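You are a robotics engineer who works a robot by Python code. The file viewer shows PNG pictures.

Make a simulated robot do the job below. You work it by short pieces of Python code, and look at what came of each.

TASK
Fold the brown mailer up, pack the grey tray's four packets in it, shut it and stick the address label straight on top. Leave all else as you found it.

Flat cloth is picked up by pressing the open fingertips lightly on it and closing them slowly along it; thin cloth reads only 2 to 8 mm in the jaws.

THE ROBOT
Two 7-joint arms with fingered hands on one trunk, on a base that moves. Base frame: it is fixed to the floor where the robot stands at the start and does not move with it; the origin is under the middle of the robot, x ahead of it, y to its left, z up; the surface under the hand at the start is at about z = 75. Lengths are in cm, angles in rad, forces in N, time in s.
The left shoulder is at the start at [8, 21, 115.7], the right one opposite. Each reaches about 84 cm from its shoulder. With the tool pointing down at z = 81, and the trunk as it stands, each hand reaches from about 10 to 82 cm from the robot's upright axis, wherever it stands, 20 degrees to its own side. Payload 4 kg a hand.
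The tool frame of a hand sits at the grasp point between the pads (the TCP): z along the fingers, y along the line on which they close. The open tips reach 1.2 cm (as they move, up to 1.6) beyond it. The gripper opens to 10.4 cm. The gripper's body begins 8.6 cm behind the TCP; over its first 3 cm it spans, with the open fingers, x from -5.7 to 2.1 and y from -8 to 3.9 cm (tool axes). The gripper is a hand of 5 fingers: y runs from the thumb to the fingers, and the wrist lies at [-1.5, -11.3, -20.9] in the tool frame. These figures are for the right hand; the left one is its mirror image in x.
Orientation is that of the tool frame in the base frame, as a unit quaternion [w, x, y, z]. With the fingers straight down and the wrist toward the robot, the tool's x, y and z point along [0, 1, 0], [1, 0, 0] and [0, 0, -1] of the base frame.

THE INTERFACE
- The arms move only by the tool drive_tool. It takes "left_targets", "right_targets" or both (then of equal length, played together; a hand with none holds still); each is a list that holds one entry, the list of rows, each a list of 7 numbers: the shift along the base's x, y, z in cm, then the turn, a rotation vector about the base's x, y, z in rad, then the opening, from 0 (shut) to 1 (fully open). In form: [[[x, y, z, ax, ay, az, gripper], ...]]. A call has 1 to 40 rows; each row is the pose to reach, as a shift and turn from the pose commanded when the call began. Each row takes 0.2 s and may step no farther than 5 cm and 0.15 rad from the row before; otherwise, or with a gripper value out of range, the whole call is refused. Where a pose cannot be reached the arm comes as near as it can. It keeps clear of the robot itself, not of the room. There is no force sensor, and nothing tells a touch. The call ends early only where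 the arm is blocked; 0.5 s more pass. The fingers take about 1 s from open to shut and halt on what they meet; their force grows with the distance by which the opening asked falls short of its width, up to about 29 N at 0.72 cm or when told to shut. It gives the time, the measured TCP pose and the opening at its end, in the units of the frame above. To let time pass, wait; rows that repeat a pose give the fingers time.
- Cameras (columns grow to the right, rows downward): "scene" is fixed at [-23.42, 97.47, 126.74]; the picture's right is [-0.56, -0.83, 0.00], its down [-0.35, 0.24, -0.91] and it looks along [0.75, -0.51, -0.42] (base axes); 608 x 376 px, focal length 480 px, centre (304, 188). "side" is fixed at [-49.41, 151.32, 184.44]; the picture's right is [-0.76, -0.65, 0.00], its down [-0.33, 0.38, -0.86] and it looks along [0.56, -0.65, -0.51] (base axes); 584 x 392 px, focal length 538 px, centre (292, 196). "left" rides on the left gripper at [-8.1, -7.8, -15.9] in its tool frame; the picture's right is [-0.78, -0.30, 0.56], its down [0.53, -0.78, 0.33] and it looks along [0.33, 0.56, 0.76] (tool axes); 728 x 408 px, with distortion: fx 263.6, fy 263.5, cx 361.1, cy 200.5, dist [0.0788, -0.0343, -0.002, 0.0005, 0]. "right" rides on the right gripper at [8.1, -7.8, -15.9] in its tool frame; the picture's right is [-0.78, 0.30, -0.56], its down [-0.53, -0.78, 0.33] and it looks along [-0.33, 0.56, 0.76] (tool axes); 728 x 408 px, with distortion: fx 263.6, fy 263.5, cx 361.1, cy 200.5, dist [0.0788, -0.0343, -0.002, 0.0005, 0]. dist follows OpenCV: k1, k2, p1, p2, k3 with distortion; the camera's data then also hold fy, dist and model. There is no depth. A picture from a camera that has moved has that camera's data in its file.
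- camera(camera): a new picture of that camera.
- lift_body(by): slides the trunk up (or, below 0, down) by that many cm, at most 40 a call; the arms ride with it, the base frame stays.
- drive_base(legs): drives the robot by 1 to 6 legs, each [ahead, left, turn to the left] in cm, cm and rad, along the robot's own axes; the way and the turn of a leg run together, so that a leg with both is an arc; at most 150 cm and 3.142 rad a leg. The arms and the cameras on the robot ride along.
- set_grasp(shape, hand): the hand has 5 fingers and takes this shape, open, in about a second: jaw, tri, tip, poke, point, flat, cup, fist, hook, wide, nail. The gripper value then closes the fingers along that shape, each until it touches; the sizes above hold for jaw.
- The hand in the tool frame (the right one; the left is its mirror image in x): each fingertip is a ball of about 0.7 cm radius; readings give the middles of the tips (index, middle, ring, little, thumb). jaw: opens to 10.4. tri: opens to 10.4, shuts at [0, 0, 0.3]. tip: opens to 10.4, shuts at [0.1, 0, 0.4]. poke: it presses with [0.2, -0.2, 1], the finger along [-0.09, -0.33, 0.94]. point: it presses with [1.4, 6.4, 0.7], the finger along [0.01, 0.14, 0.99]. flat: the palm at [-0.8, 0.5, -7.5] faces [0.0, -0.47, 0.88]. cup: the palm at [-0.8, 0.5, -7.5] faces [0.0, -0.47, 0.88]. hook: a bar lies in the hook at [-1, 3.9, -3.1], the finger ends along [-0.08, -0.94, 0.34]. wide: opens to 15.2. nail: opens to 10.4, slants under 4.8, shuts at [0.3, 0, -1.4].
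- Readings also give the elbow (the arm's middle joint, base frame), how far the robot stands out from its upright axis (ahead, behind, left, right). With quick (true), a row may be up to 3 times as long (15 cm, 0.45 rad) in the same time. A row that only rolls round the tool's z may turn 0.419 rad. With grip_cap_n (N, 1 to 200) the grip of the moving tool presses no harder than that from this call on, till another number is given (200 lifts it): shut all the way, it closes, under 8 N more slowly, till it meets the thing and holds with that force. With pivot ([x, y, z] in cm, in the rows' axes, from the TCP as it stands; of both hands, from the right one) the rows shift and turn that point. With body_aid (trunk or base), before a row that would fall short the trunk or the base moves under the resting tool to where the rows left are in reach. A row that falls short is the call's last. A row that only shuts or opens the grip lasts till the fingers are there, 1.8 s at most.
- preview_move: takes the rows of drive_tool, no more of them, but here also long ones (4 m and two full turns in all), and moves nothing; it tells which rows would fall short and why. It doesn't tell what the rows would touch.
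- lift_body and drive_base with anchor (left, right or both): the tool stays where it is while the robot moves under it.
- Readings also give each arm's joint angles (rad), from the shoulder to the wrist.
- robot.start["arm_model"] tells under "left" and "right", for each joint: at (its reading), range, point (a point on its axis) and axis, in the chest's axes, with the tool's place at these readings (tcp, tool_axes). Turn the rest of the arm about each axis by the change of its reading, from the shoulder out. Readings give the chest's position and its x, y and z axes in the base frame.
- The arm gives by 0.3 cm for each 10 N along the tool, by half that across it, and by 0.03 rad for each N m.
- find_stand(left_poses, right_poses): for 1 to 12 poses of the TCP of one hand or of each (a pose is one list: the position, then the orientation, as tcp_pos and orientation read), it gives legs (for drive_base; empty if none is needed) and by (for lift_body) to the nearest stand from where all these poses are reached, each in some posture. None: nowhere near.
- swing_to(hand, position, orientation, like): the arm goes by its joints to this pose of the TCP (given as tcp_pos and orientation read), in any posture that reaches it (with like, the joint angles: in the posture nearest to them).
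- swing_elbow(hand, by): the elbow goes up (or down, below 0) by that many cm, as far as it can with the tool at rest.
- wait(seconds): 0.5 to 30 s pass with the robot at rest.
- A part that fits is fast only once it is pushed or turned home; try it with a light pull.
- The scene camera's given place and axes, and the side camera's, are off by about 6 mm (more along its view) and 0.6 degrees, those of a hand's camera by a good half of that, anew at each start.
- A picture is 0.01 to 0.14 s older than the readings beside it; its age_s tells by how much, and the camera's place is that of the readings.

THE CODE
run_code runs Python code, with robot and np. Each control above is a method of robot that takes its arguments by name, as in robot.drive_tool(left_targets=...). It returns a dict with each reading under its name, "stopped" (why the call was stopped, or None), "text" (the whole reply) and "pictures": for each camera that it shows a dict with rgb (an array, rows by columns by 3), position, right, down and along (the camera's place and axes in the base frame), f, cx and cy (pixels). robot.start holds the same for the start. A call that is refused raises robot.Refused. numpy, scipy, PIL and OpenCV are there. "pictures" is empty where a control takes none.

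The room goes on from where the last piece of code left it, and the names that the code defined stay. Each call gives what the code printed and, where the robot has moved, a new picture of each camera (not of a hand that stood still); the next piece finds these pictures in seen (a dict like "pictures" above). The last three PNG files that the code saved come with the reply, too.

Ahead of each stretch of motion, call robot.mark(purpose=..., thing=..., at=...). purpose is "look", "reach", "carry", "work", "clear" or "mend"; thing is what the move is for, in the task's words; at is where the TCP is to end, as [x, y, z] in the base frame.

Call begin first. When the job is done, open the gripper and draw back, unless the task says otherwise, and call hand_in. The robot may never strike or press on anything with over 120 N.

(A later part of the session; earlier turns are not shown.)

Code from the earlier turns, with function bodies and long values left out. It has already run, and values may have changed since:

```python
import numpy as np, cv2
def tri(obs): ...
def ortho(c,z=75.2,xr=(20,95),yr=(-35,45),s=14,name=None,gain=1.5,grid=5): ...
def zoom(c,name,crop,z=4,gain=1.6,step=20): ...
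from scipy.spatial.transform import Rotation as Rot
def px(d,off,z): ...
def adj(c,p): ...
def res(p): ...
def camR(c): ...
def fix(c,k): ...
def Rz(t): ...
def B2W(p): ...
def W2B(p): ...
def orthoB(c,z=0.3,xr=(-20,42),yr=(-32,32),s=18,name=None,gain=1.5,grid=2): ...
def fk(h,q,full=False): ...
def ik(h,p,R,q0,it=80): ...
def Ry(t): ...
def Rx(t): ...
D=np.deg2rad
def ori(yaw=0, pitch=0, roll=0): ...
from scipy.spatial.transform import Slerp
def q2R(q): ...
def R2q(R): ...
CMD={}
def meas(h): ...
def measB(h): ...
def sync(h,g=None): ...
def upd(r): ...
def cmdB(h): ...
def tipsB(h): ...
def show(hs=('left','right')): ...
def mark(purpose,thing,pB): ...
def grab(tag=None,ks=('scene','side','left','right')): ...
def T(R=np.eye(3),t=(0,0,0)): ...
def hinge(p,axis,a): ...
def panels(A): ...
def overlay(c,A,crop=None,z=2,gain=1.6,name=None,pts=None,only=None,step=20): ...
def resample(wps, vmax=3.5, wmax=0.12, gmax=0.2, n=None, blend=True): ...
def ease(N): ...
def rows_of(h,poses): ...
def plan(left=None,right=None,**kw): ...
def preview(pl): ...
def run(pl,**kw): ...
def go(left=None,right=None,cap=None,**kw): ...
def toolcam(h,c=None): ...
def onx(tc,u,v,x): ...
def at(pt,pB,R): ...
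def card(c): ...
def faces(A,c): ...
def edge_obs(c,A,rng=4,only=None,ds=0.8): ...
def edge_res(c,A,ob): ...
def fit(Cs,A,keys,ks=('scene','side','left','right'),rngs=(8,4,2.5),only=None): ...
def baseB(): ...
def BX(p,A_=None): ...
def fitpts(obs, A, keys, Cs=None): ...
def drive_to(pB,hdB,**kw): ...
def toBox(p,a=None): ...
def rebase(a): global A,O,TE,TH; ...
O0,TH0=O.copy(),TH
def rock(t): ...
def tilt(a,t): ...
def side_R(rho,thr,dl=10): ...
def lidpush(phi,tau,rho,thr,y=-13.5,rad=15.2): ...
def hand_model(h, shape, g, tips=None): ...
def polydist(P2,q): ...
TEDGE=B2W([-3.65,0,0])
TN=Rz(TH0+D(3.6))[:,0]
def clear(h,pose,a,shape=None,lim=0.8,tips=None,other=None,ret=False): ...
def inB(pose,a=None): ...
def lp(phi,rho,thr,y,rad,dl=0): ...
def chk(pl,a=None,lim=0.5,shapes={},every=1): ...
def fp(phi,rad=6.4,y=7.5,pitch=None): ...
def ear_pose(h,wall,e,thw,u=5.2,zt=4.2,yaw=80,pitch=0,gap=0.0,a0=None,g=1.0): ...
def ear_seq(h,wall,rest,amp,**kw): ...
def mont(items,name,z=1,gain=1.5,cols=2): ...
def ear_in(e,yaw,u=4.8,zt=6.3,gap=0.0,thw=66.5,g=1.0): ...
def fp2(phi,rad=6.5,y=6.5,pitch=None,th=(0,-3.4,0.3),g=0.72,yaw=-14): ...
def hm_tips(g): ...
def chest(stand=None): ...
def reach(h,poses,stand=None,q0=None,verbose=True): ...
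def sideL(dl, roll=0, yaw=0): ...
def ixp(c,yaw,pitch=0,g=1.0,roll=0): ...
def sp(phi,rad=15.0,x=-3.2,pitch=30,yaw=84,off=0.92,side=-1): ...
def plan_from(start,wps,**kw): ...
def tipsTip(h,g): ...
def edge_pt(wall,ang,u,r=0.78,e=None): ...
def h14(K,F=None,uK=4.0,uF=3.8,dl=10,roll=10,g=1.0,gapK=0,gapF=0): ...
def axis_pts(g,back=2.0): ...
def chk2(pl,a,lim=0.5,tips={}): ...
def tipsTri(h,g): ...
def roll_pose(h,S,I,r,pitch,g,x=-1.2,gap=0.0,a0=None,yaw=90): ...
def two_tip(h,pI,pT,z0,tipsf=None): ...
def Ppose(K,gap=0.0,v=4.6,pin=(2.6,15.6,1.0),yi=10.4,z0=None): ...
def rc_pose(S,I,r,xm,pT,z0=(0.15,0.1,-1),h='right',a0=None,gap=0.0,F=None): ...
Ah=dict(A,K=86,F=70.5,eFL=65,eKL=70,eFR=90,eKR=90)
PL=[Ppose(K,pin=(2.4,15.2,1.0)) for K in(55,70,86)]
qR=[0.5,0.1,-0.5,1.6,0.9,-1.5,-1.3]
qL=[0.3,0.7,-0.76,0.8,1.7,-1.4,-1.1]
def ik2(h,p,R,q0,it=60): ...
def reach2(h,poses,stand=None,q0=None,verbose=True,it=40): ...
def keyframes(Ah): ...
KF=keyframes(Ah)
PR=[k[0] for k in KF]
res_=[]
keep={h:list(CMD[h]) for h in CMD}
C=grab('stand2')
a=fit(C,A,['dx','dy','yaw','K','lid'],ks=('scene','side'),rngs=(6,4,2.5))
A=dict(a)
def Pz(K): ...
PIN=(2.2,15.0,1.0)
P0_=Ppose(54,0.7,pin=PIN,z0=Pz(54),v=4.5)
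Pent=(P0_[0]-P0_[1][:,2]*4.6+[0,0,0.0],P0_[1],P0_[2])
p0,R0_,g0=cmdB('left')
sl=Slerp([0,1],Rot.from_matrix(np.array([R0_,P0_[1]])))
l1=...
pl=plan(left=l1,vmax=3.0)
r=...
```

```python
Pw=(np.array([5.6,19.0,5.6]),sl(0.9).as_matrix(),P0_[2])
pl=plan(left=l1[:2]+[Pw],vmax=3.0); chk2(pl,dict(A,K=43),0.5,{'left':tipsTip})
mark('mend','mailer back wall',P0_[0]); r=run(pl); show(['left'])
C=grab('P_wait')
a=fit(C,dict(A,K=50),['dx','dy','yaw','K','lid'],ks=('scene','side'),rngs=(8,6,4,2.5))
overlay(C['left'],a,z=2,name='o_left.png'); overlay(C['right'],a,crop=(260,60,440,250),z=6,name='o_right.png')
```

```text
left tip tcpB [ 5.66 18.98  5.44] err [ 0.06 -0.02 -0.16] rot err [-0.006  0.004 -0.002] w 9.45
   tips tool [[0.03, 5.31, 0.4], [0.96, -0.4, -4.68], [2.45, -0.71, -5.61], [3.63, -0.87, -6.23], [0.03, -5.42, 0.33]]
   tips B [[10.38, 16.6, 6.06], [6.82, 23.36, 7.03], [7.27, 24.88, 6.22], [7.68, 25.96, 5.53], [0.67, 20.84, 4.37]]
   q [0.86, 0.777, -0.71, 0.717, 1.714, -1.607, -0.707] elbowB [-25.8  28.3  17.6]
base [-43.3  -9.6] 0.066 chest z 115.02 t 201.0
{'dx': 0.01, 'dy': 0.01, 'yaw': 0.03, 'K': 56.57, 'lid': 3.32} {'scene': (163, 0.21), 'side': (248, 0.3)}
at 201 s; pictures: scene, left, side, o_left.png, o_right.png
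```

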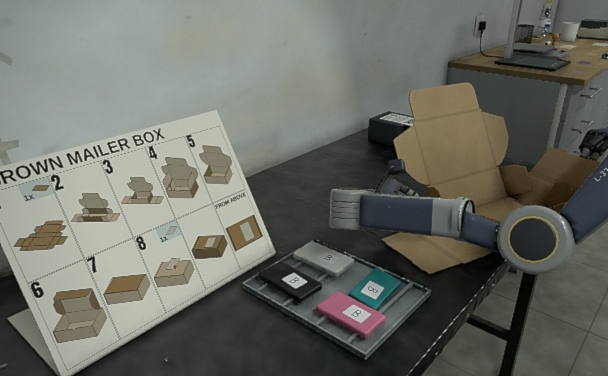

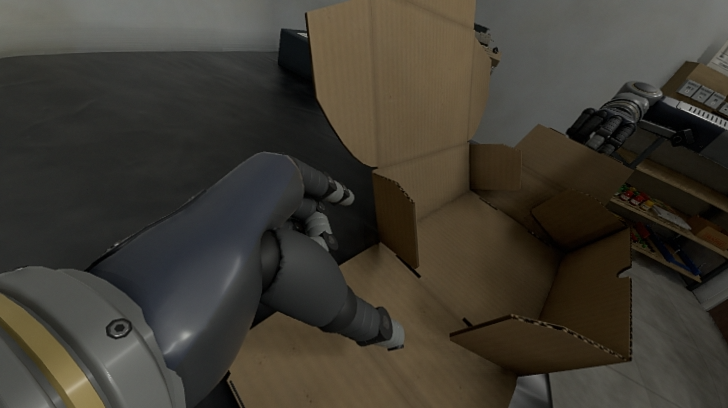

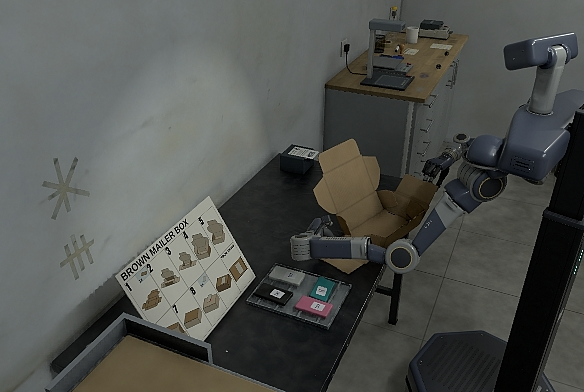

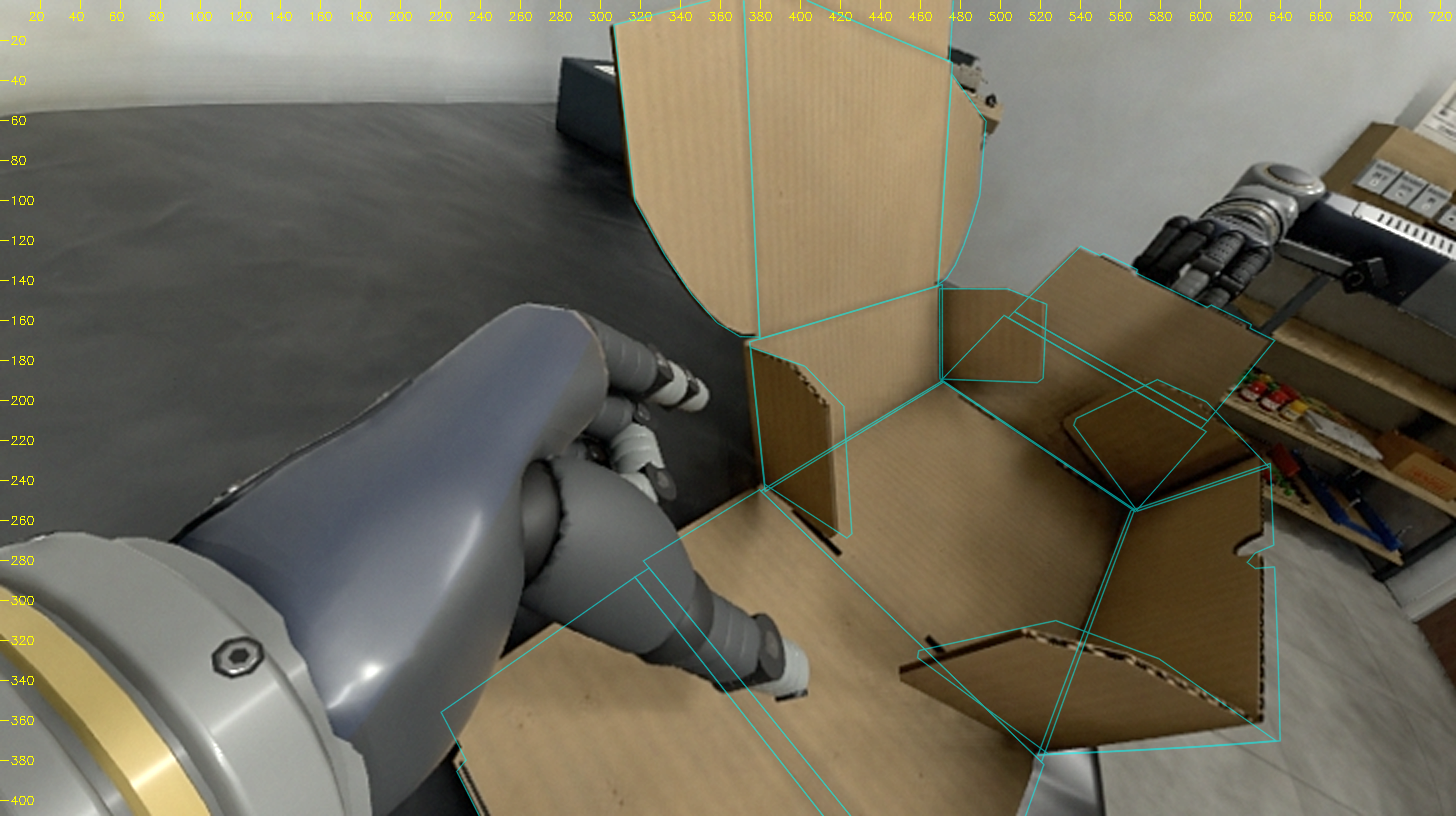

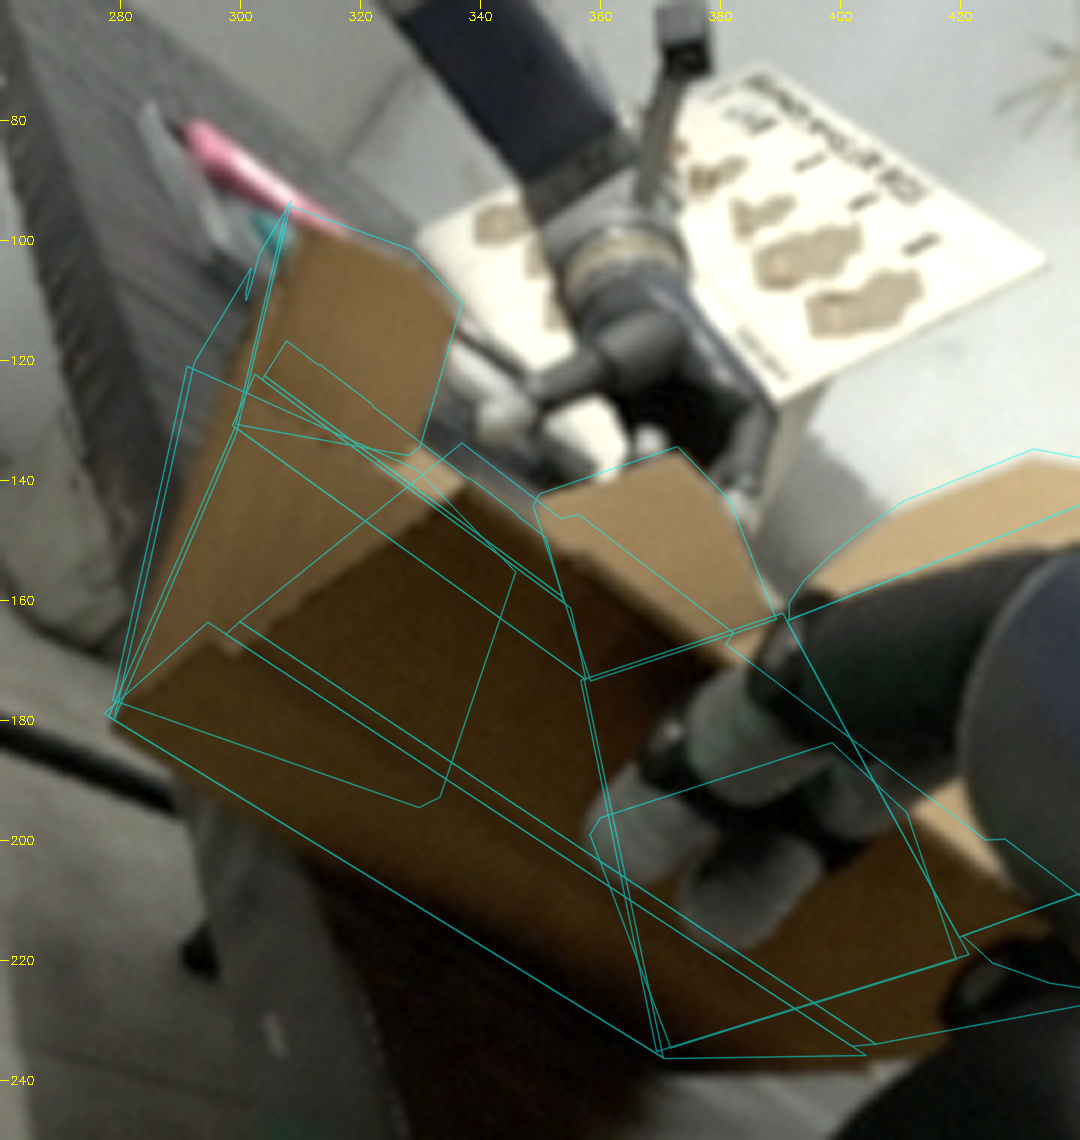

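```python
obs=[('left',631,361,'F',(-15.4,11.9,0.15)),('left',631,267,'F',(-15.4,-1.05,0.15)),('left',631,278.5,'F',(-15.4,1.05,0.15)),('left',511,315.5,'eFL',(-13.7,19.05,0.15)),('left',450.5,337,'eFL',(-8.2,18.9,0.15)),('left',414,202,'eKL',(13.8,19.05,0.15)),('left',417,268,'eKL',(8.3,19.0,0.15)),('left',530,208,'eFR',(-8.2,-19.0,0.3)),('left',521.5,151,'eKR',(13.8,-19.05,0.3)),('left',521,189,'eKR',(8.2,-19.0,0.3)),('left',539,124,'IR',(7.1,-28.3,0.3)),('left',635,171,'IR',(-7.1,-28.3,0.3))]
a=fitpts(obs,dict(a,F=74,eFL=56,eKL=62,eFR=80,eKR=85),['F','eFL','eKL','eFR','eKR','SR'])
A=dict(a)
```

```text
{'F': 76.48, 'eFL': 57.29, 'eKL': 63.55, 'eFR': 79.59, 'eKR': 83.47, 'SR': 41.01} [0.5, -0.7, -0.0, -0.5, 0.1, -1.6, 1.1, -0.7, 1.2, 0.6, 0.1, 3.1, 1.4, 2.3, 2.0, 4.4, 2.1, 0.9, 0.3, 1.1, 0.5, 0.6, 0.6, 0.5]
at 201 s; pictures: none, as the robot has not moved
```

```python
def Pz(K): return (-np.interp(K,[56,86],[0.40,0.26]),-0.73,-np.interp(K,[56,86],[0.55,0.62]))
def PP(K,gap=0.0,zt=1.0): return Ppose(K,gap,pin=(3.4,16.5,zt),z0=Pz(K),v=4.4)
for K,gap in[(56.5,0.6),(56.5,0),(66,0),(76,0),(86,0)]:
    ps=PP(K,gap); print(K,np.round(ps[0],1),round(ps[2],2),'wrist',np.round(ps[0]+ps[1]@[1.5,-11.3,-20.9],0),clear('left',ps,dict(A,K=K),tips=tipsTip('left',ps[2]),lim=0.8))
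P0_=PP(56.5,0.7,1.3)
w=[(P0_[0]-P0_[1][:,2]*3.2,P0_[1],P0_[2]),P0_]
rows=plan(left=w,vmax=2.2)['left']
rows+=[PP(56.5,0.4,0.2)]+plan_from(PP(56.5,0.4,0.2),[PP(62,0,0.15),PP(70,0,0.15),PP(78,0,0.15),PP(85,0,0.15)],vmax=0.5,wmax=0.04,gmax=0.045)
pl={'left':rows}; print(len(rows)); chk2({'left':rows[:6]},A,0.4,{'left':tipsTip})
```

```text
56.5 [ 7.5 13.6  2.1] 0.85 wrist [ 8. 36. 10.] thT-SL:0.0 thT-table:0.3 ixP-flL:0.4 thM-SL:0.5 ixM-K:0.6 ixT-K:0.6 ixM-flL:0.7
56.5 [ 7.2 13.7  2.3] 0.82 wrist [ 8. 36. 10.] thT-SL:0.0 ixM-K:0.0 ixT-K:0.0 ixP-flL:0.0 ixM-eKL:0.1 ixM-flL:0.1 ixP-eKL:0.3
66 [ 6.9 13.7  2.6] 0.79 wrist [ 8. 36. 10.] thT-SL:0.0 ixT-K:0.0 ixP-flL:0.1 ixM-K:0.2 thT-table:0.3 ixM-eKL:0.4 ixM-flL:0.4
76 [ 6.6 13.7  2.8] 0.76 wrist [ 7. 36. 11.] thT-SL:0.0 ixT-K:0.0 ixM-K:0.3 thT-table:0.3 ixP-flL:0.4 thM-SL:0.6 ixM-eKL:0.7
86 [ 6.2 13.7  2.9] 0.73 wrist [ 7. 36. 11.] thT-SL:0.0 ixT-K:0.0 thT-table:0.3 ixM-K:0.4 thM-SL:0.7
15
3  L[8.0, 14.4, 2.8] ixP-flL:0.4
4  L[7.5, 13.6, 2.3] thT-SL:0.3
5  L[7.4, 13.7, 1.8] thT-SL:-0.7 thT-table:-0.5 thM-SL:-0.2 thM-table:0.1 thP-SL:0.3 ixM-K:0.3 ixM-eKL:0.4
at 201 s; pictures: none, as the robot has not moved
```

```python
mark('mend','mailer back wall',rows[-1][0]); r=run(pl); show(['left'])
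C=grab('P1')
a=fit(C,dict(A,K=82),['dx','dy','yaw','K','lid'],ks=('scene','side'),rngs=(10,6,4,2.5))
overlay(C['left'],a,z=2,name='o_left.png'); overlay(C['scene'],a,crop=(370,40,608,290),z=4,name='o_scene.png')
```

```text
left tip tcpB [ 6.22 13.44  3.2 ] err [-0.04 -0.23  0.72] rot err [-0.002  0.024  0.002] w 7.87
   tips tool [[0.01, 4.62, 0.43], [0.96, -0.4, -4.68], [2.53, -0.75, -5.43], [3.69, -0.83, -6.14], [-0.52, -4.48, 0.3]]
   tips B [[8.92, 10.11, 5.0], [8.09, 17.28, 5.36], [9.26, 18.44, 4.68], [10.27, 19.29, 4.36], [3.02, 16.02, 1.32]]
   q [0.592, 0.885, -0.686, 0.387, 1.805, -1.73, -1.286] elbowB [-20.2  26.1  19.4]
base [-43.3  -9.6] 0.066 chest z 114.6 t 204.4
{'dx': -0.18, 'dy': 0.14, 'yaw': 0.6, 'K': 80.57, 'lid': 3.14} {'scene': (185, 0.27), 'side': (180, 0.21)}
at 204 s; pictures: scene, left, side, o_left.png, o_scene.png
```

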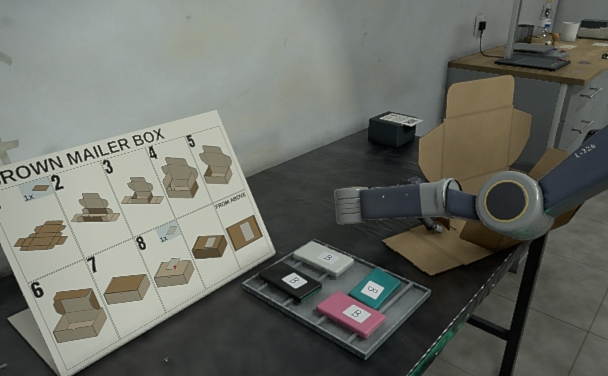

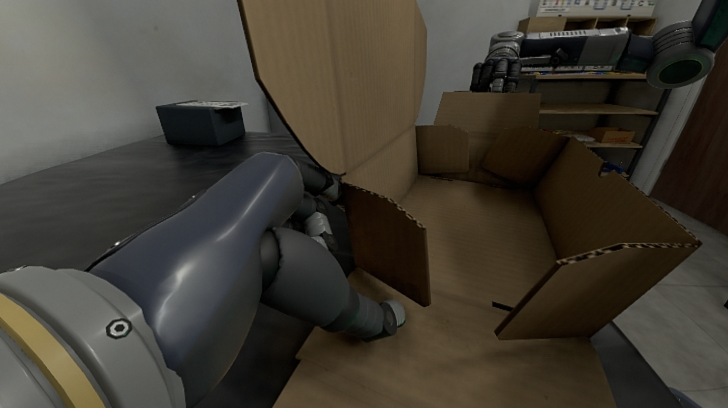

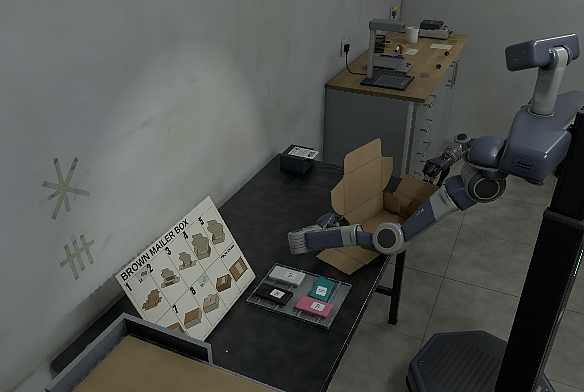

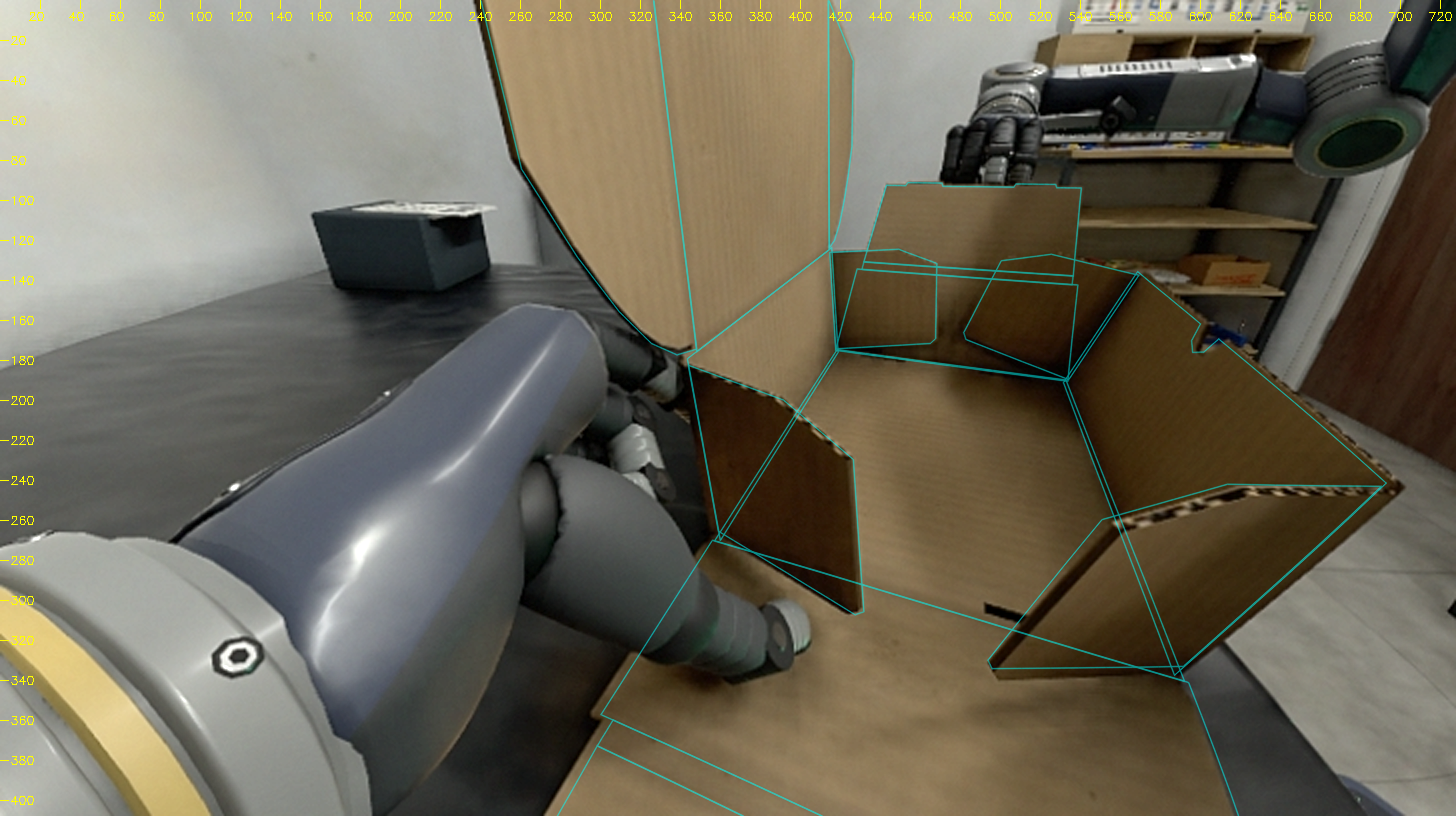

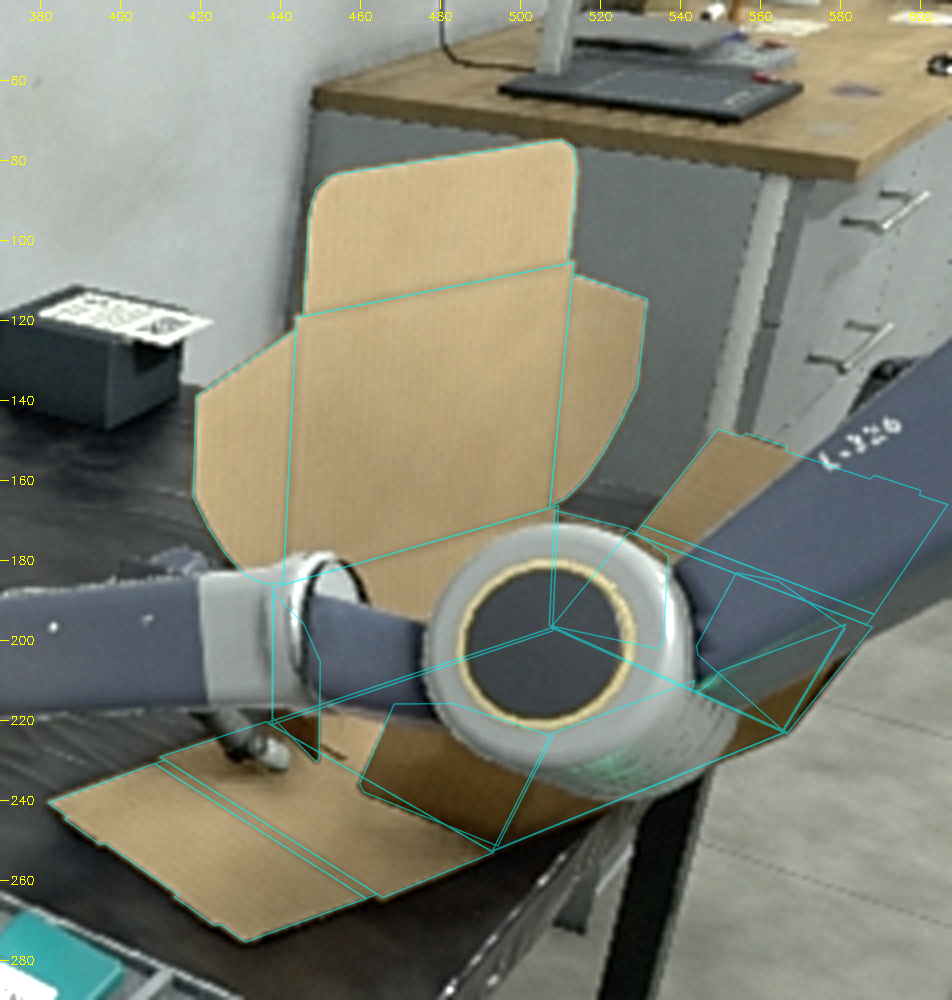

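```python
A=dict(a)
Ah=dict(A,K=87,eFR=90,eKR=90)
def shift(ps,d): return (ps[0]+np.array(d,float),ps[1],ps[2])
KF=[roll_pose('right',S,I,r_,pt,g,x=x,a0=Ah,yaw=yw) for S,I,r_,pt,g,x,yw in[(44,5,6.6,34,0.7,-1.5,90),(62,5,6.6,34,0.72,-1.8,88),(78,7,6.6,33,0.76,-2.2,82),(91,14,6.5,32,0.82,-2.4,72),(91,35,6.2,29,0.92,-2.5,54)]]
KF+=[rc_pose(91,I,r_,xm,pT,a0=Ah,F=F,z0=(0.05,0.1,-1)) for I,r_,xm,pT,F in[(58,5.7,-2.6,(-11.2,-11.0,7.3),76.5)]]
for ps,a_ in KF: print(a_['SR'],a_['IR'],np.round(ps[0],1),round(ps[2],2),'y',np.round(ps[1][:,1],2),clear('right',ps,a_,tips=tipsTri('right',ps[2]),lim=0.9))
Rr=plan(right=[k[0] for k in KF],vmax=2.0,wmax=0.11)['right']
pL,RL_,gL=cmdB('left'); L2=(pL-RL_[:,1]*0.40,RL_,gL-0.075)
Ll=[(pL+(L2[0]-pL)*min(1,(i+1)/2),RL_,gL+(L2[2]-gL)*min(1,(i+1)/2)) for i in range(len(Rr))]
pl={'left':Ll,'right':Rr}; print(len(Rr))
r=robot.preview_move(left_targets=[rows_of('left',pl['left'])],right_targets=[rows_of('right',pl['right'])]); print(r['text'][:400])
reach('right',Rr[::3])
```

```text
44 5 [ -1.4 -27.4   8. ] 0.7 y [-0.01  0.83  0.56] ixM-IR:-0.0 mdM-IR:0.1 ixT-IR:0.7 mdT-IR:0.7
62 5 [ -1.9 -23.4  11.2] 0.72 y [0.02 0.83 0.56] ixM-IR:-0.0 mdM-IR:0.0 ixT-IR:0.2 mdT-IR:0.2
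78 7 [ -2.8 -19.3  12.8] 0.76 y [0.11 0.83 0.54] ixT-IR:-0.0 ixM-IR:0.1 mdT-IR:0.2 mdM-IR:0.4
91 14 [ -3.8 -15.3  13. ] 0.82 y [0.25 0.81 0.53] ixT-IR:-0.0 ixM-IR:0.5 mdT-IR:0.5
91 35 [ -5.4 -13.   12.1] 0.92 y [0.51 0.71 0.48] ixT-IR:-0.0 ixM-IR:0.8 mdT-IR:0.8
91 58 [-7.1 -9.2 10.2] 0.91 y [0.8  0.35 0.49] ixT-IR:-0.0 mdT-IR:0.7
17
every row is in reach
left fingertips at the last pose, as now bent (base frame): [[39.9, 18.3, 79.0], [39.5, 25.4, 79.4], [40.8, 26.5, 78.8], [41.9, 27.3, 78.5], [34.5, 24.4, 75.2]]
right fingertips at the last pose, as now bent (base frame): [[26.3, 1.6, 86.9], [27.1, 0.0, 86.8], [21.0, -4.5, 89.4], [21.0, -5.7, 89.8], [19.5, -1.9, 82.6]]
r [ -1.6 -27.8   7.7] err 0.00 q [-1.79 -0.75  1.78  1.37  1.97 -1.56 -1.57] margin 0.07@1 elbow [-30. -50.  17.]
r [ -2.  -23.3  11.1] err 0.01 q [-1.8  -0.74  1.76  1.55  1.94 -1.44 -1.4 ] margin 0.07@1 elbow [-30. -50.  17.]
r [ -3.1 -18.2  12.8] err 0.00 q [-1.71 -0.65  1.65  1.81  1.75 -1.23 -1.16] margin 0.16@1 elbow [-33. -48.  16.]
r [ -4.6 -14.2  12.5] err 0.00 q [-1.43 -0.52  1.3   2.08  1.32 -0.99 -0.82] margin 0.44@1 elbow [-37. -45.  14.]
r [ -5.9 -11.9  11.5] err 0.00 q [-1.08 -0.48  0.72  2.25  0.65 -0.74 -0.32] margin 0.31@4 elbow [-42. -44.  14.]
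r [-6.9 -9.6 10.4] err 0.01 q [-0.68 -0.44  0.03  2.26 -0.27 -0.69  0.37] margin 0.30@4 elbow [-45. -40.  13.]
at 204 s; pictures: scene, side
```

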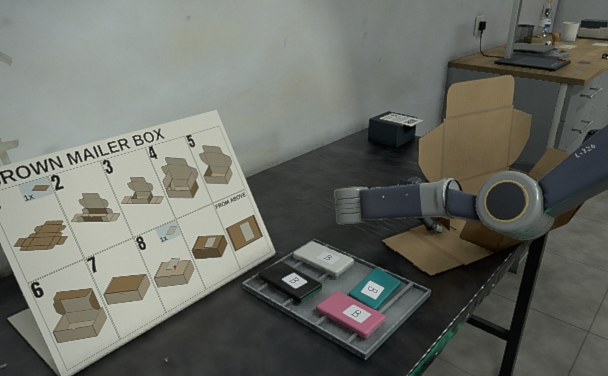

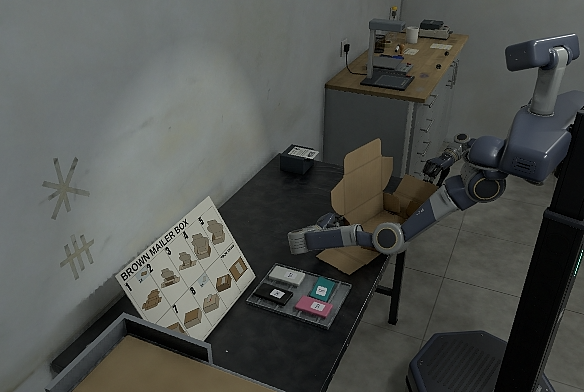

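```python
mark('work','mailer right side wall',Rr[-1][0]); r=run(pl); show()
C=grab('roll1')
a=fit(C,dict(A,K=86,SR=91,IR=56,eFR=90,eKR=90),['dx','dy','yaw','K','lid'],ks=('scene','side'),rngs=(8,6,4,2.5))
overlay(C['left'],a,crop=(330,40,728,340),z=3.6,gain=2.0,name='o_left.png'); overlay(C['right'],a,z=2,name='o_right.png')
```

```text
left tip tcpB [ 6.25 13.9   2.77] err [ 0.23 -0.03  0.47] rot err [ 0.003  0.004 -0.001] w 7.15
   tips tool [[-0.03, 4.32, 0.42], [0.96, -0.4, -4.68], [2.53, -0.75, -5.43], [3.58, -0.83, -6.17], [-0.62, -4.15, 0.03]]
   tips B [[8.69, 10.75, 4.5], [8.08, 17.73, 4.99], [9.26, 18.88, 4.34], [10.22, 19.73, 4.13], [3.29, 16.45, 1.23]]
   q [0.592, 0.887, -0.684, 0.368, 1.799, -1.733, -1.325] elbowB [-19.8  26.2  19.4]
right tri tcpB [-7.2  -9.43 10.17] err [-0.08 -0.26 -0.03] rot err [-0.001 -0.005  0.002] w 9.23
   tips tool [[0.88, 5.7, 0.23], [-0.81, 5.4, 0.41], [-2.55, -0.66, -5.56], [-3.61, -0.82, -6.19], [-0.2, -5.69, 0.22]]
   tips B [[-2.96, -6.58, 12.86], [-2.38, -8.15, 12.44], [-8.96, -13.44, 14.49], [-8.89, -14.62, 14.88], [-11.54, -11.54, 7.14]]
   q [-0.593, -0.45, -0.106, 2.258, -0.436, -0.696, 0.482] elbowB [-45.6 -39.2  13.7]
base [-43.3  -9.6] 0.066 chest z 114.69 t 208.4
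{'dx': -2.38, 'dy': 1.37, 'yaw': 3.77, 'K': 67.54, 'lid': 3.48} {'scene': (213, 0.3), 'side': (146, 0.18)}
at 208 s; pictures: scene, right, left, side, o_left.png, o_right.png
```

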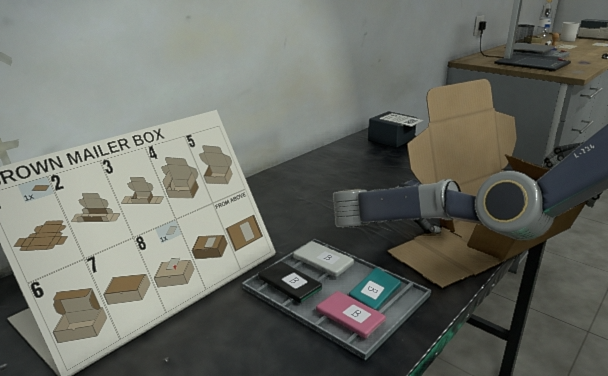

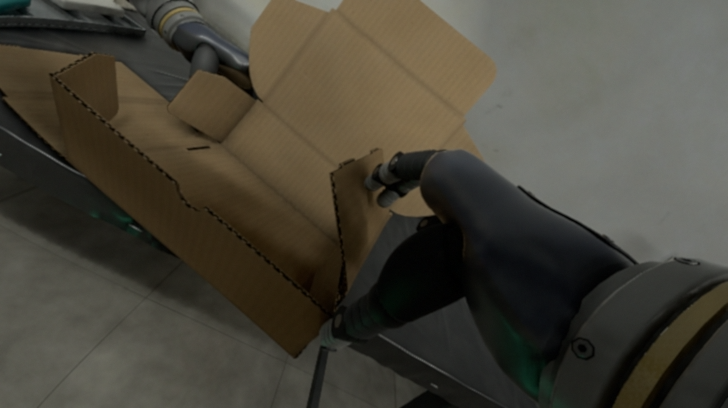

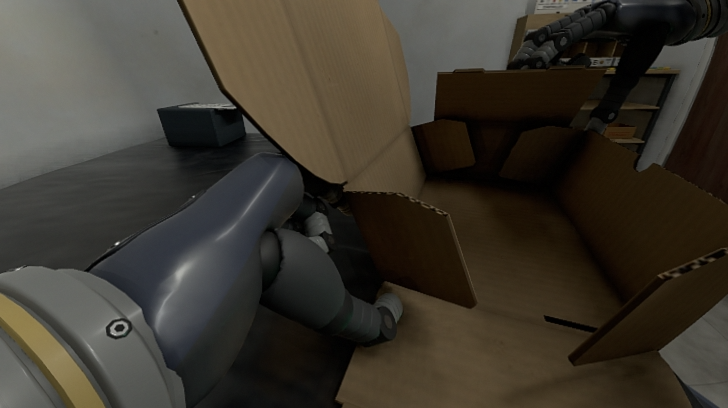

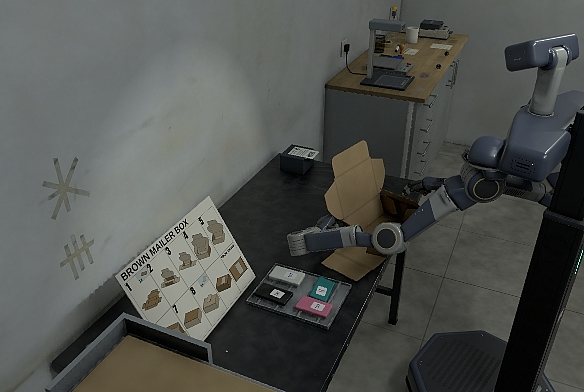

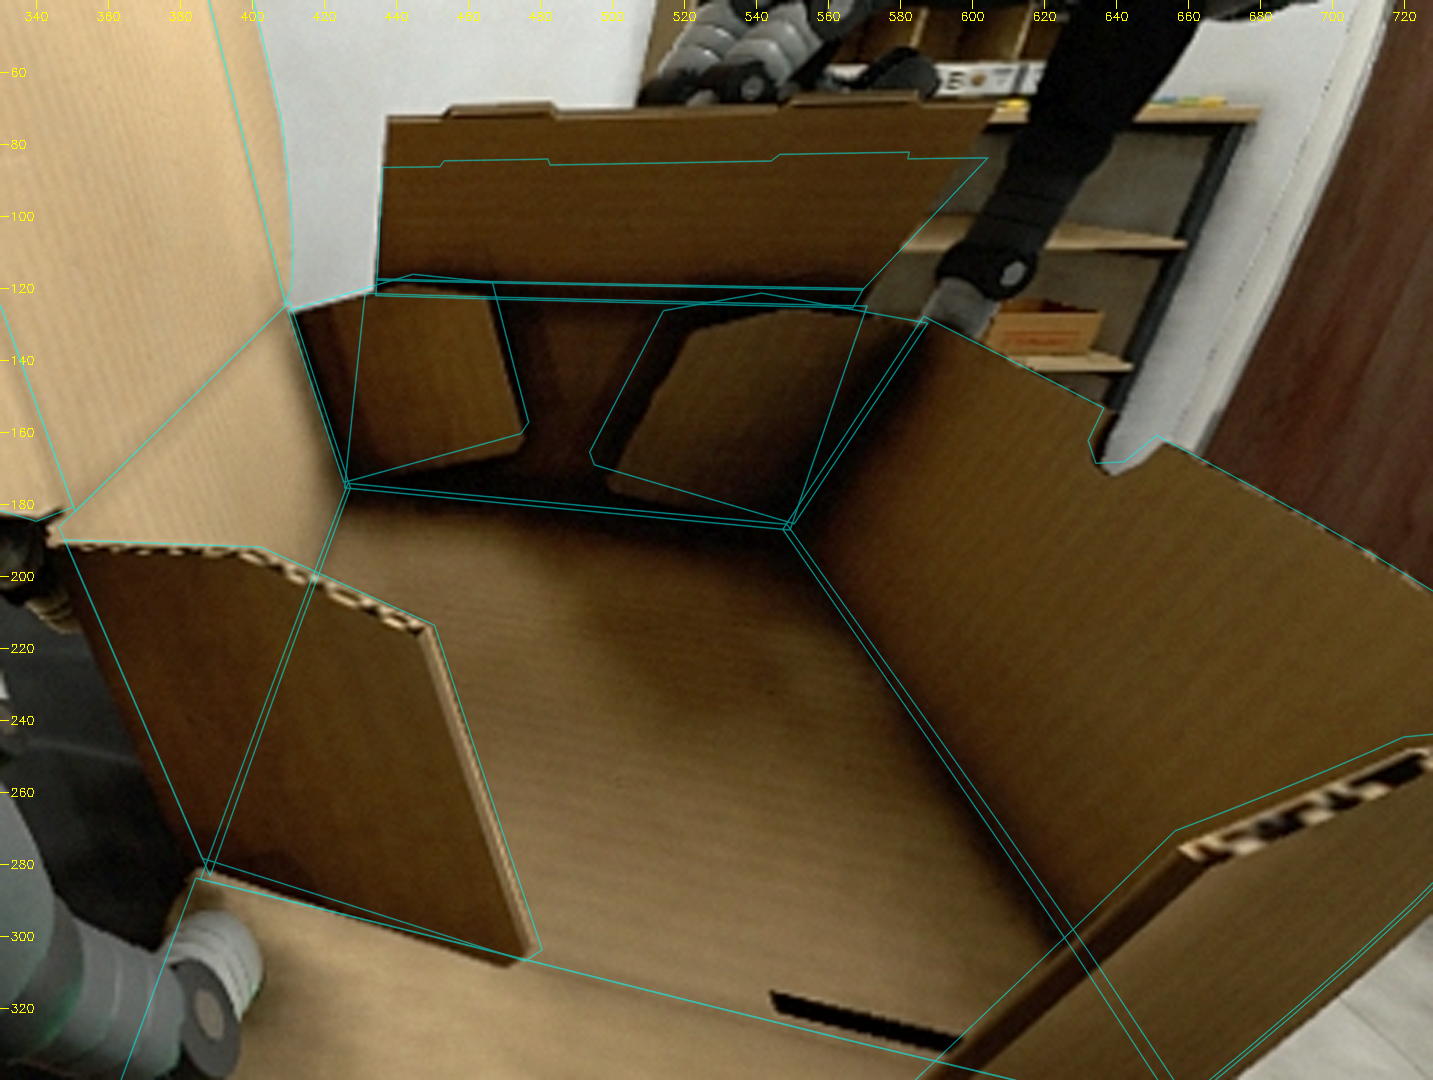

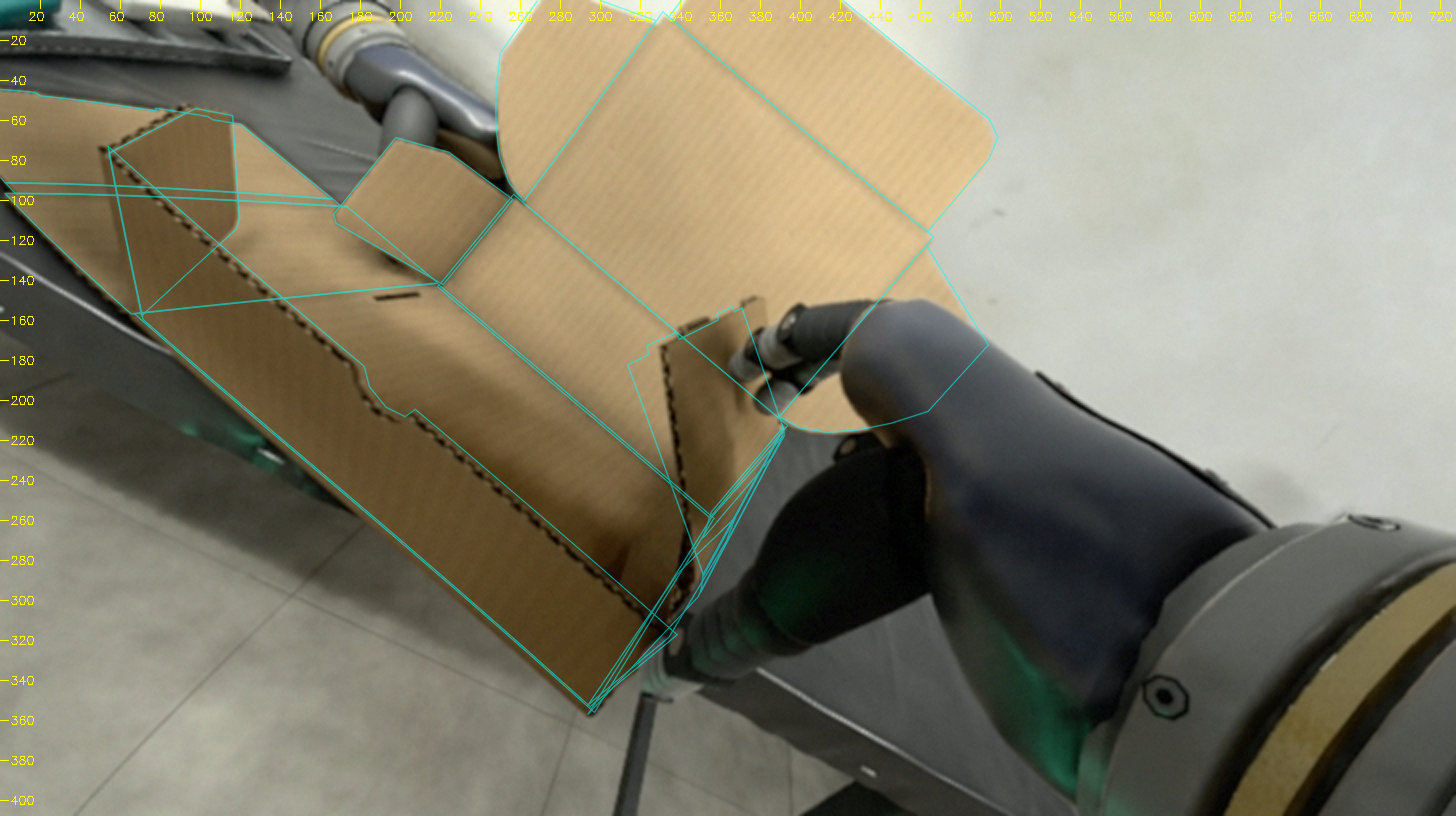

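```python
obs=[('left',437.5,72,'IR',(7.1,-28.3,0)),('left',607,69,'IR',(-7.1,-28.3,0)),('right',331,173,'IR',(-7.1,-28.3,0.15)),('right',382,149,'IR',(7.1,-28.3,0.0)),('right',343,303,'SR',(-7.75,-20,0.15)),
('right',50.5,73,'F',(-15.4,11.9,0.1)),('right',176,181,'F',(-15.4,1.05,0.1)),('right',205,208,'F',(-15.4,-1.05,0.1)),('left',587,128,'F',(-15.4,-11.9,0.3)),('left',522,132,'eFR',(-13.7,-19.05,0.3)),('left',498,174,'eFR',(-8.2,-19.0,0.3)),('left',464,122,'eKR',(13.8,-19.05,0.3)),('left',474,164,'eKR',(8.2,-19.0,0.3)),('left',448,214,'eKL',(13.8,19.05,0.15)),('left',473,308,'eKL',(8.2,19.0,0.15))]
a=fitpts(obs,dict(a,SR=96,IR=42,eFR=102,eKR=102,F=75),['SR','IR','F','eFR','eKR','eKL'])
A=dict(a); rebase(A)
for y in(-12,-6,0,12,20,28):
    xs=np.linspace(-25,15,401); e=[(B2W([x,y,0])-TEDGE)@TN for x in xs]; print(y,round(xs[np.argmin(np.abs(e))],1),end=' | ')
print(); print(np.round(tipsB('right')[[0,1,4]],1).tolist(),np.round(tipsB('left')[[0,4]],1).tolist(),baseB())
overlay(C['right'],A,crop=(260,130,460,380),z=4,name='o_right.png'); zoom(C['left'],'z1.png',(300,250,460,380),z=7,gain=2.2)
```

```text
{'SR': 93.49, 'IR': 43.68, 'F': 76.29, 'eFR': 109.58, 'eKR': 106.7, 'eKL': 62.79} [0.9, 0.8, -0.3, -1.3, -0.6, 1.7, 0.5, -0.0, 3.8, -6.3, -0.8, 0.6, 2.6, 3.6, -0.5, -1.7, -0.2, -0.1, -0.1, -1.0, 1.0, -0.1, -0.2, 0.1, 0.4, 0.0, 0.0, 2.3, 5.6, 1.8]
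-12 -1.3 | -6 -2.9 | 0 -4.5 | 12 -7.8 | 20 -10.0 | 28 -12.1 | 
[[-1.1, -7.9, 12.9], [-0.6, -9.5, 12.4], [-10.0, -12.3, 7.1]] [[11.7, 8.6, 4.5], [6.7, 14.7, 1.2]] (array([-41.50756666,  -8.28126381]), np.float64(0.0002836603061428279))
at 208 s; pictures: o_right.png, z1.png
```

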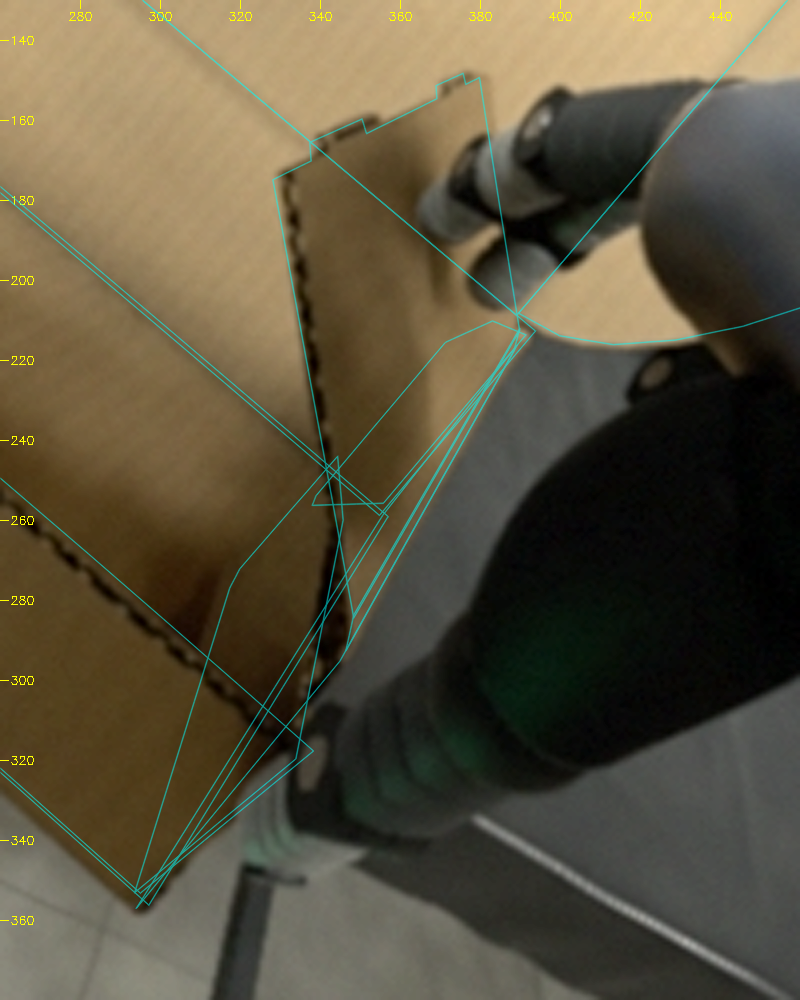

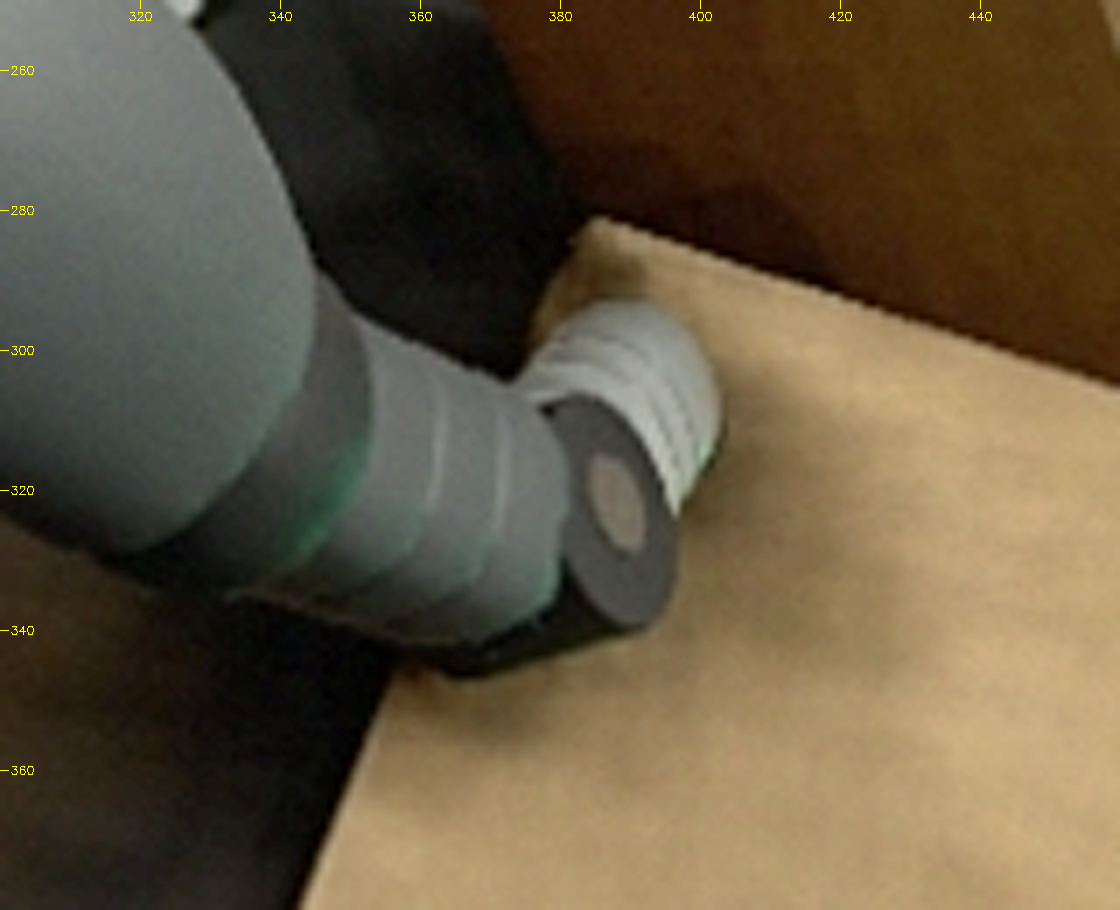

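```python
Ah=dict(A)
R1=[rc_pose(93.5,I,r_,xm,pT,a0=Ah,F=F,z0=(0.05,0.1,-1)) for I,r_,xm,pT,F in[(48,5.5,-0.9,(-10.9,-12.0,7.2),76),(56,5.5,-0.9,(-10.6,-10.7,6.8),76),(62,5.6,-0.9,(-8.75,-10.6,6.5),87)]]
for ps,a_ in R1: print(a_['IR'],np.round(ps[0],1),round(ps[2],2),'y',np.round(ps[1][:,1],2),'th',np.round(ps[0]+ps[1]@tipsTri('right',ps[2])[4],1),clear('right',ps,a_,tips=tipsTri('right',ps[2]),lim=0.7))
print(np.round(cmdB('right')[0],1),cmdB('right')[2])
def ear_grip(K,e,g,u=5.4,v=4.6,tilt=15,back=0.0,a0=None):
    a_=dict(a0 or A,K=K,eKL=e); M=panels(a_)['eKL'][1]; V=M[:3,0]; U=M[:3,1]; y=M[:3,2]
    z=-V*np.cos(D(tilt))-U*np.sin(D(tilt)); R=np.c_[np.cross(y,z),y,z]
    c=(M@[7.7+v,11.9+u,0.15,1])[:3]
    return (at([0,0,0.4],c,R)-z*back,R,g),a_
for K,e,g,b in[(58,63,0.45,6),(58,63,0.45,0),(58,63,0.03,0),(72,74,0.03,0),(87,85,0.03,0)]:
    ps,a_=ear_grip(K,e,g,back=b); print(K,np.round(ps[0],1),'wrist',np.round(ps[0]+ps[1]@[1.5,-11.3,-20.9],0),clear('left',ps,a_,tips=tipsTri('left',g),lim=1.5))
reach('left',[ear_grip(58,63,0.45,back=6)[0],ear_grip(58,63,0.45)[0],ear_grip(87,85,0)[0]])
```

```text
48 [-5.8 -9.8 10.5] 1.0 y [0.81 0.34 0.48] th [-10.4 -11.8   7.6] ixT-IR:-0.0 thT-F:0.1 thT-eFR:0.2 thM-F:0.5
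56 [-5.8 -8.9  9.9] 1.0 y [0.82 0.3  0.48] th [-10.6 -10.7   6.9] ixT-IR:-0.0 thM-F:0.3 thT-F:0.4 mdT-IR:0.7
62 [-5.  -8.7  9.5] 0.87 y [0.76 0.39 0.53] th [ -8.8 -10.6   6.6] thT-F:-0.0 ixT-IR:-0.0 thM-F:0.0 thP-F:0.3 mdT-IR:0.5 thM-eFR:0.5 thM-SR:0.7
[ -5.4 -10.2  10.2] 0.9061265624607286
58 [ 8.1 15.1 12.6] wrist [20. 27. 29.] 
58 [ 6.2 14.4  7. ] wrist [18. 26. 24.] palm-flL:0.3 wrist-flL:0.6 rgM-eKL:1.2 rgP-eKL:1.5
58 [ 6.2 14.4  7. ] wrist [18. 26. 24.] ixT-eKL:0.0 thT-eKL:0.0 mdT-eKL:0.0 thM-eKL:0.3 palm-flL:0.3 thP-eKL:0.5 wrist-flL:0.6
72 [ 4.2 13.4  6.5] wrist [10. 25. 26.] mdT-eKL:0.0 ixT-eKL:0.0 thT-eKL:0.0 thM-eKL:0.3 thP-eKL:0.5 ixM-eKL:0.7 mdM-eKL:0.7
87 [ 2.5 12.4  5.4] wrist [ 1. 24. 26.] thT-eKL:0.0 ixT-eKL:0.0 mdT-eKL:0.0 thM-eKL:0.3 thP-eKL:0.5 ixM-eKL:0.7 mdM-eKL:0.7
l [ 8.1 15.1 12.6] err 0.00 q [ 0.52  1.37 -1.53  0.5   2.18 -1.97 -1.84] margin 0.04@6 elbow [-9. 29. 34.]
l [ 6.2 14.4  7. ] err 0.01 q [ 0.56  1.27 -1.57  0.57  2.14 -1.87 -1.87] margin 0.13@6 elbow [-11.  29.  31.]
l [ 2.5 12.4  5.4] err 0.01 q [ 1.19  1.19 -1.71  1.6   1.78 -1.09 -1.45] margin 0.68@1 elbow [-25.  39.  29.]
at 208 s; pictures: none, as the robot has not moved
```

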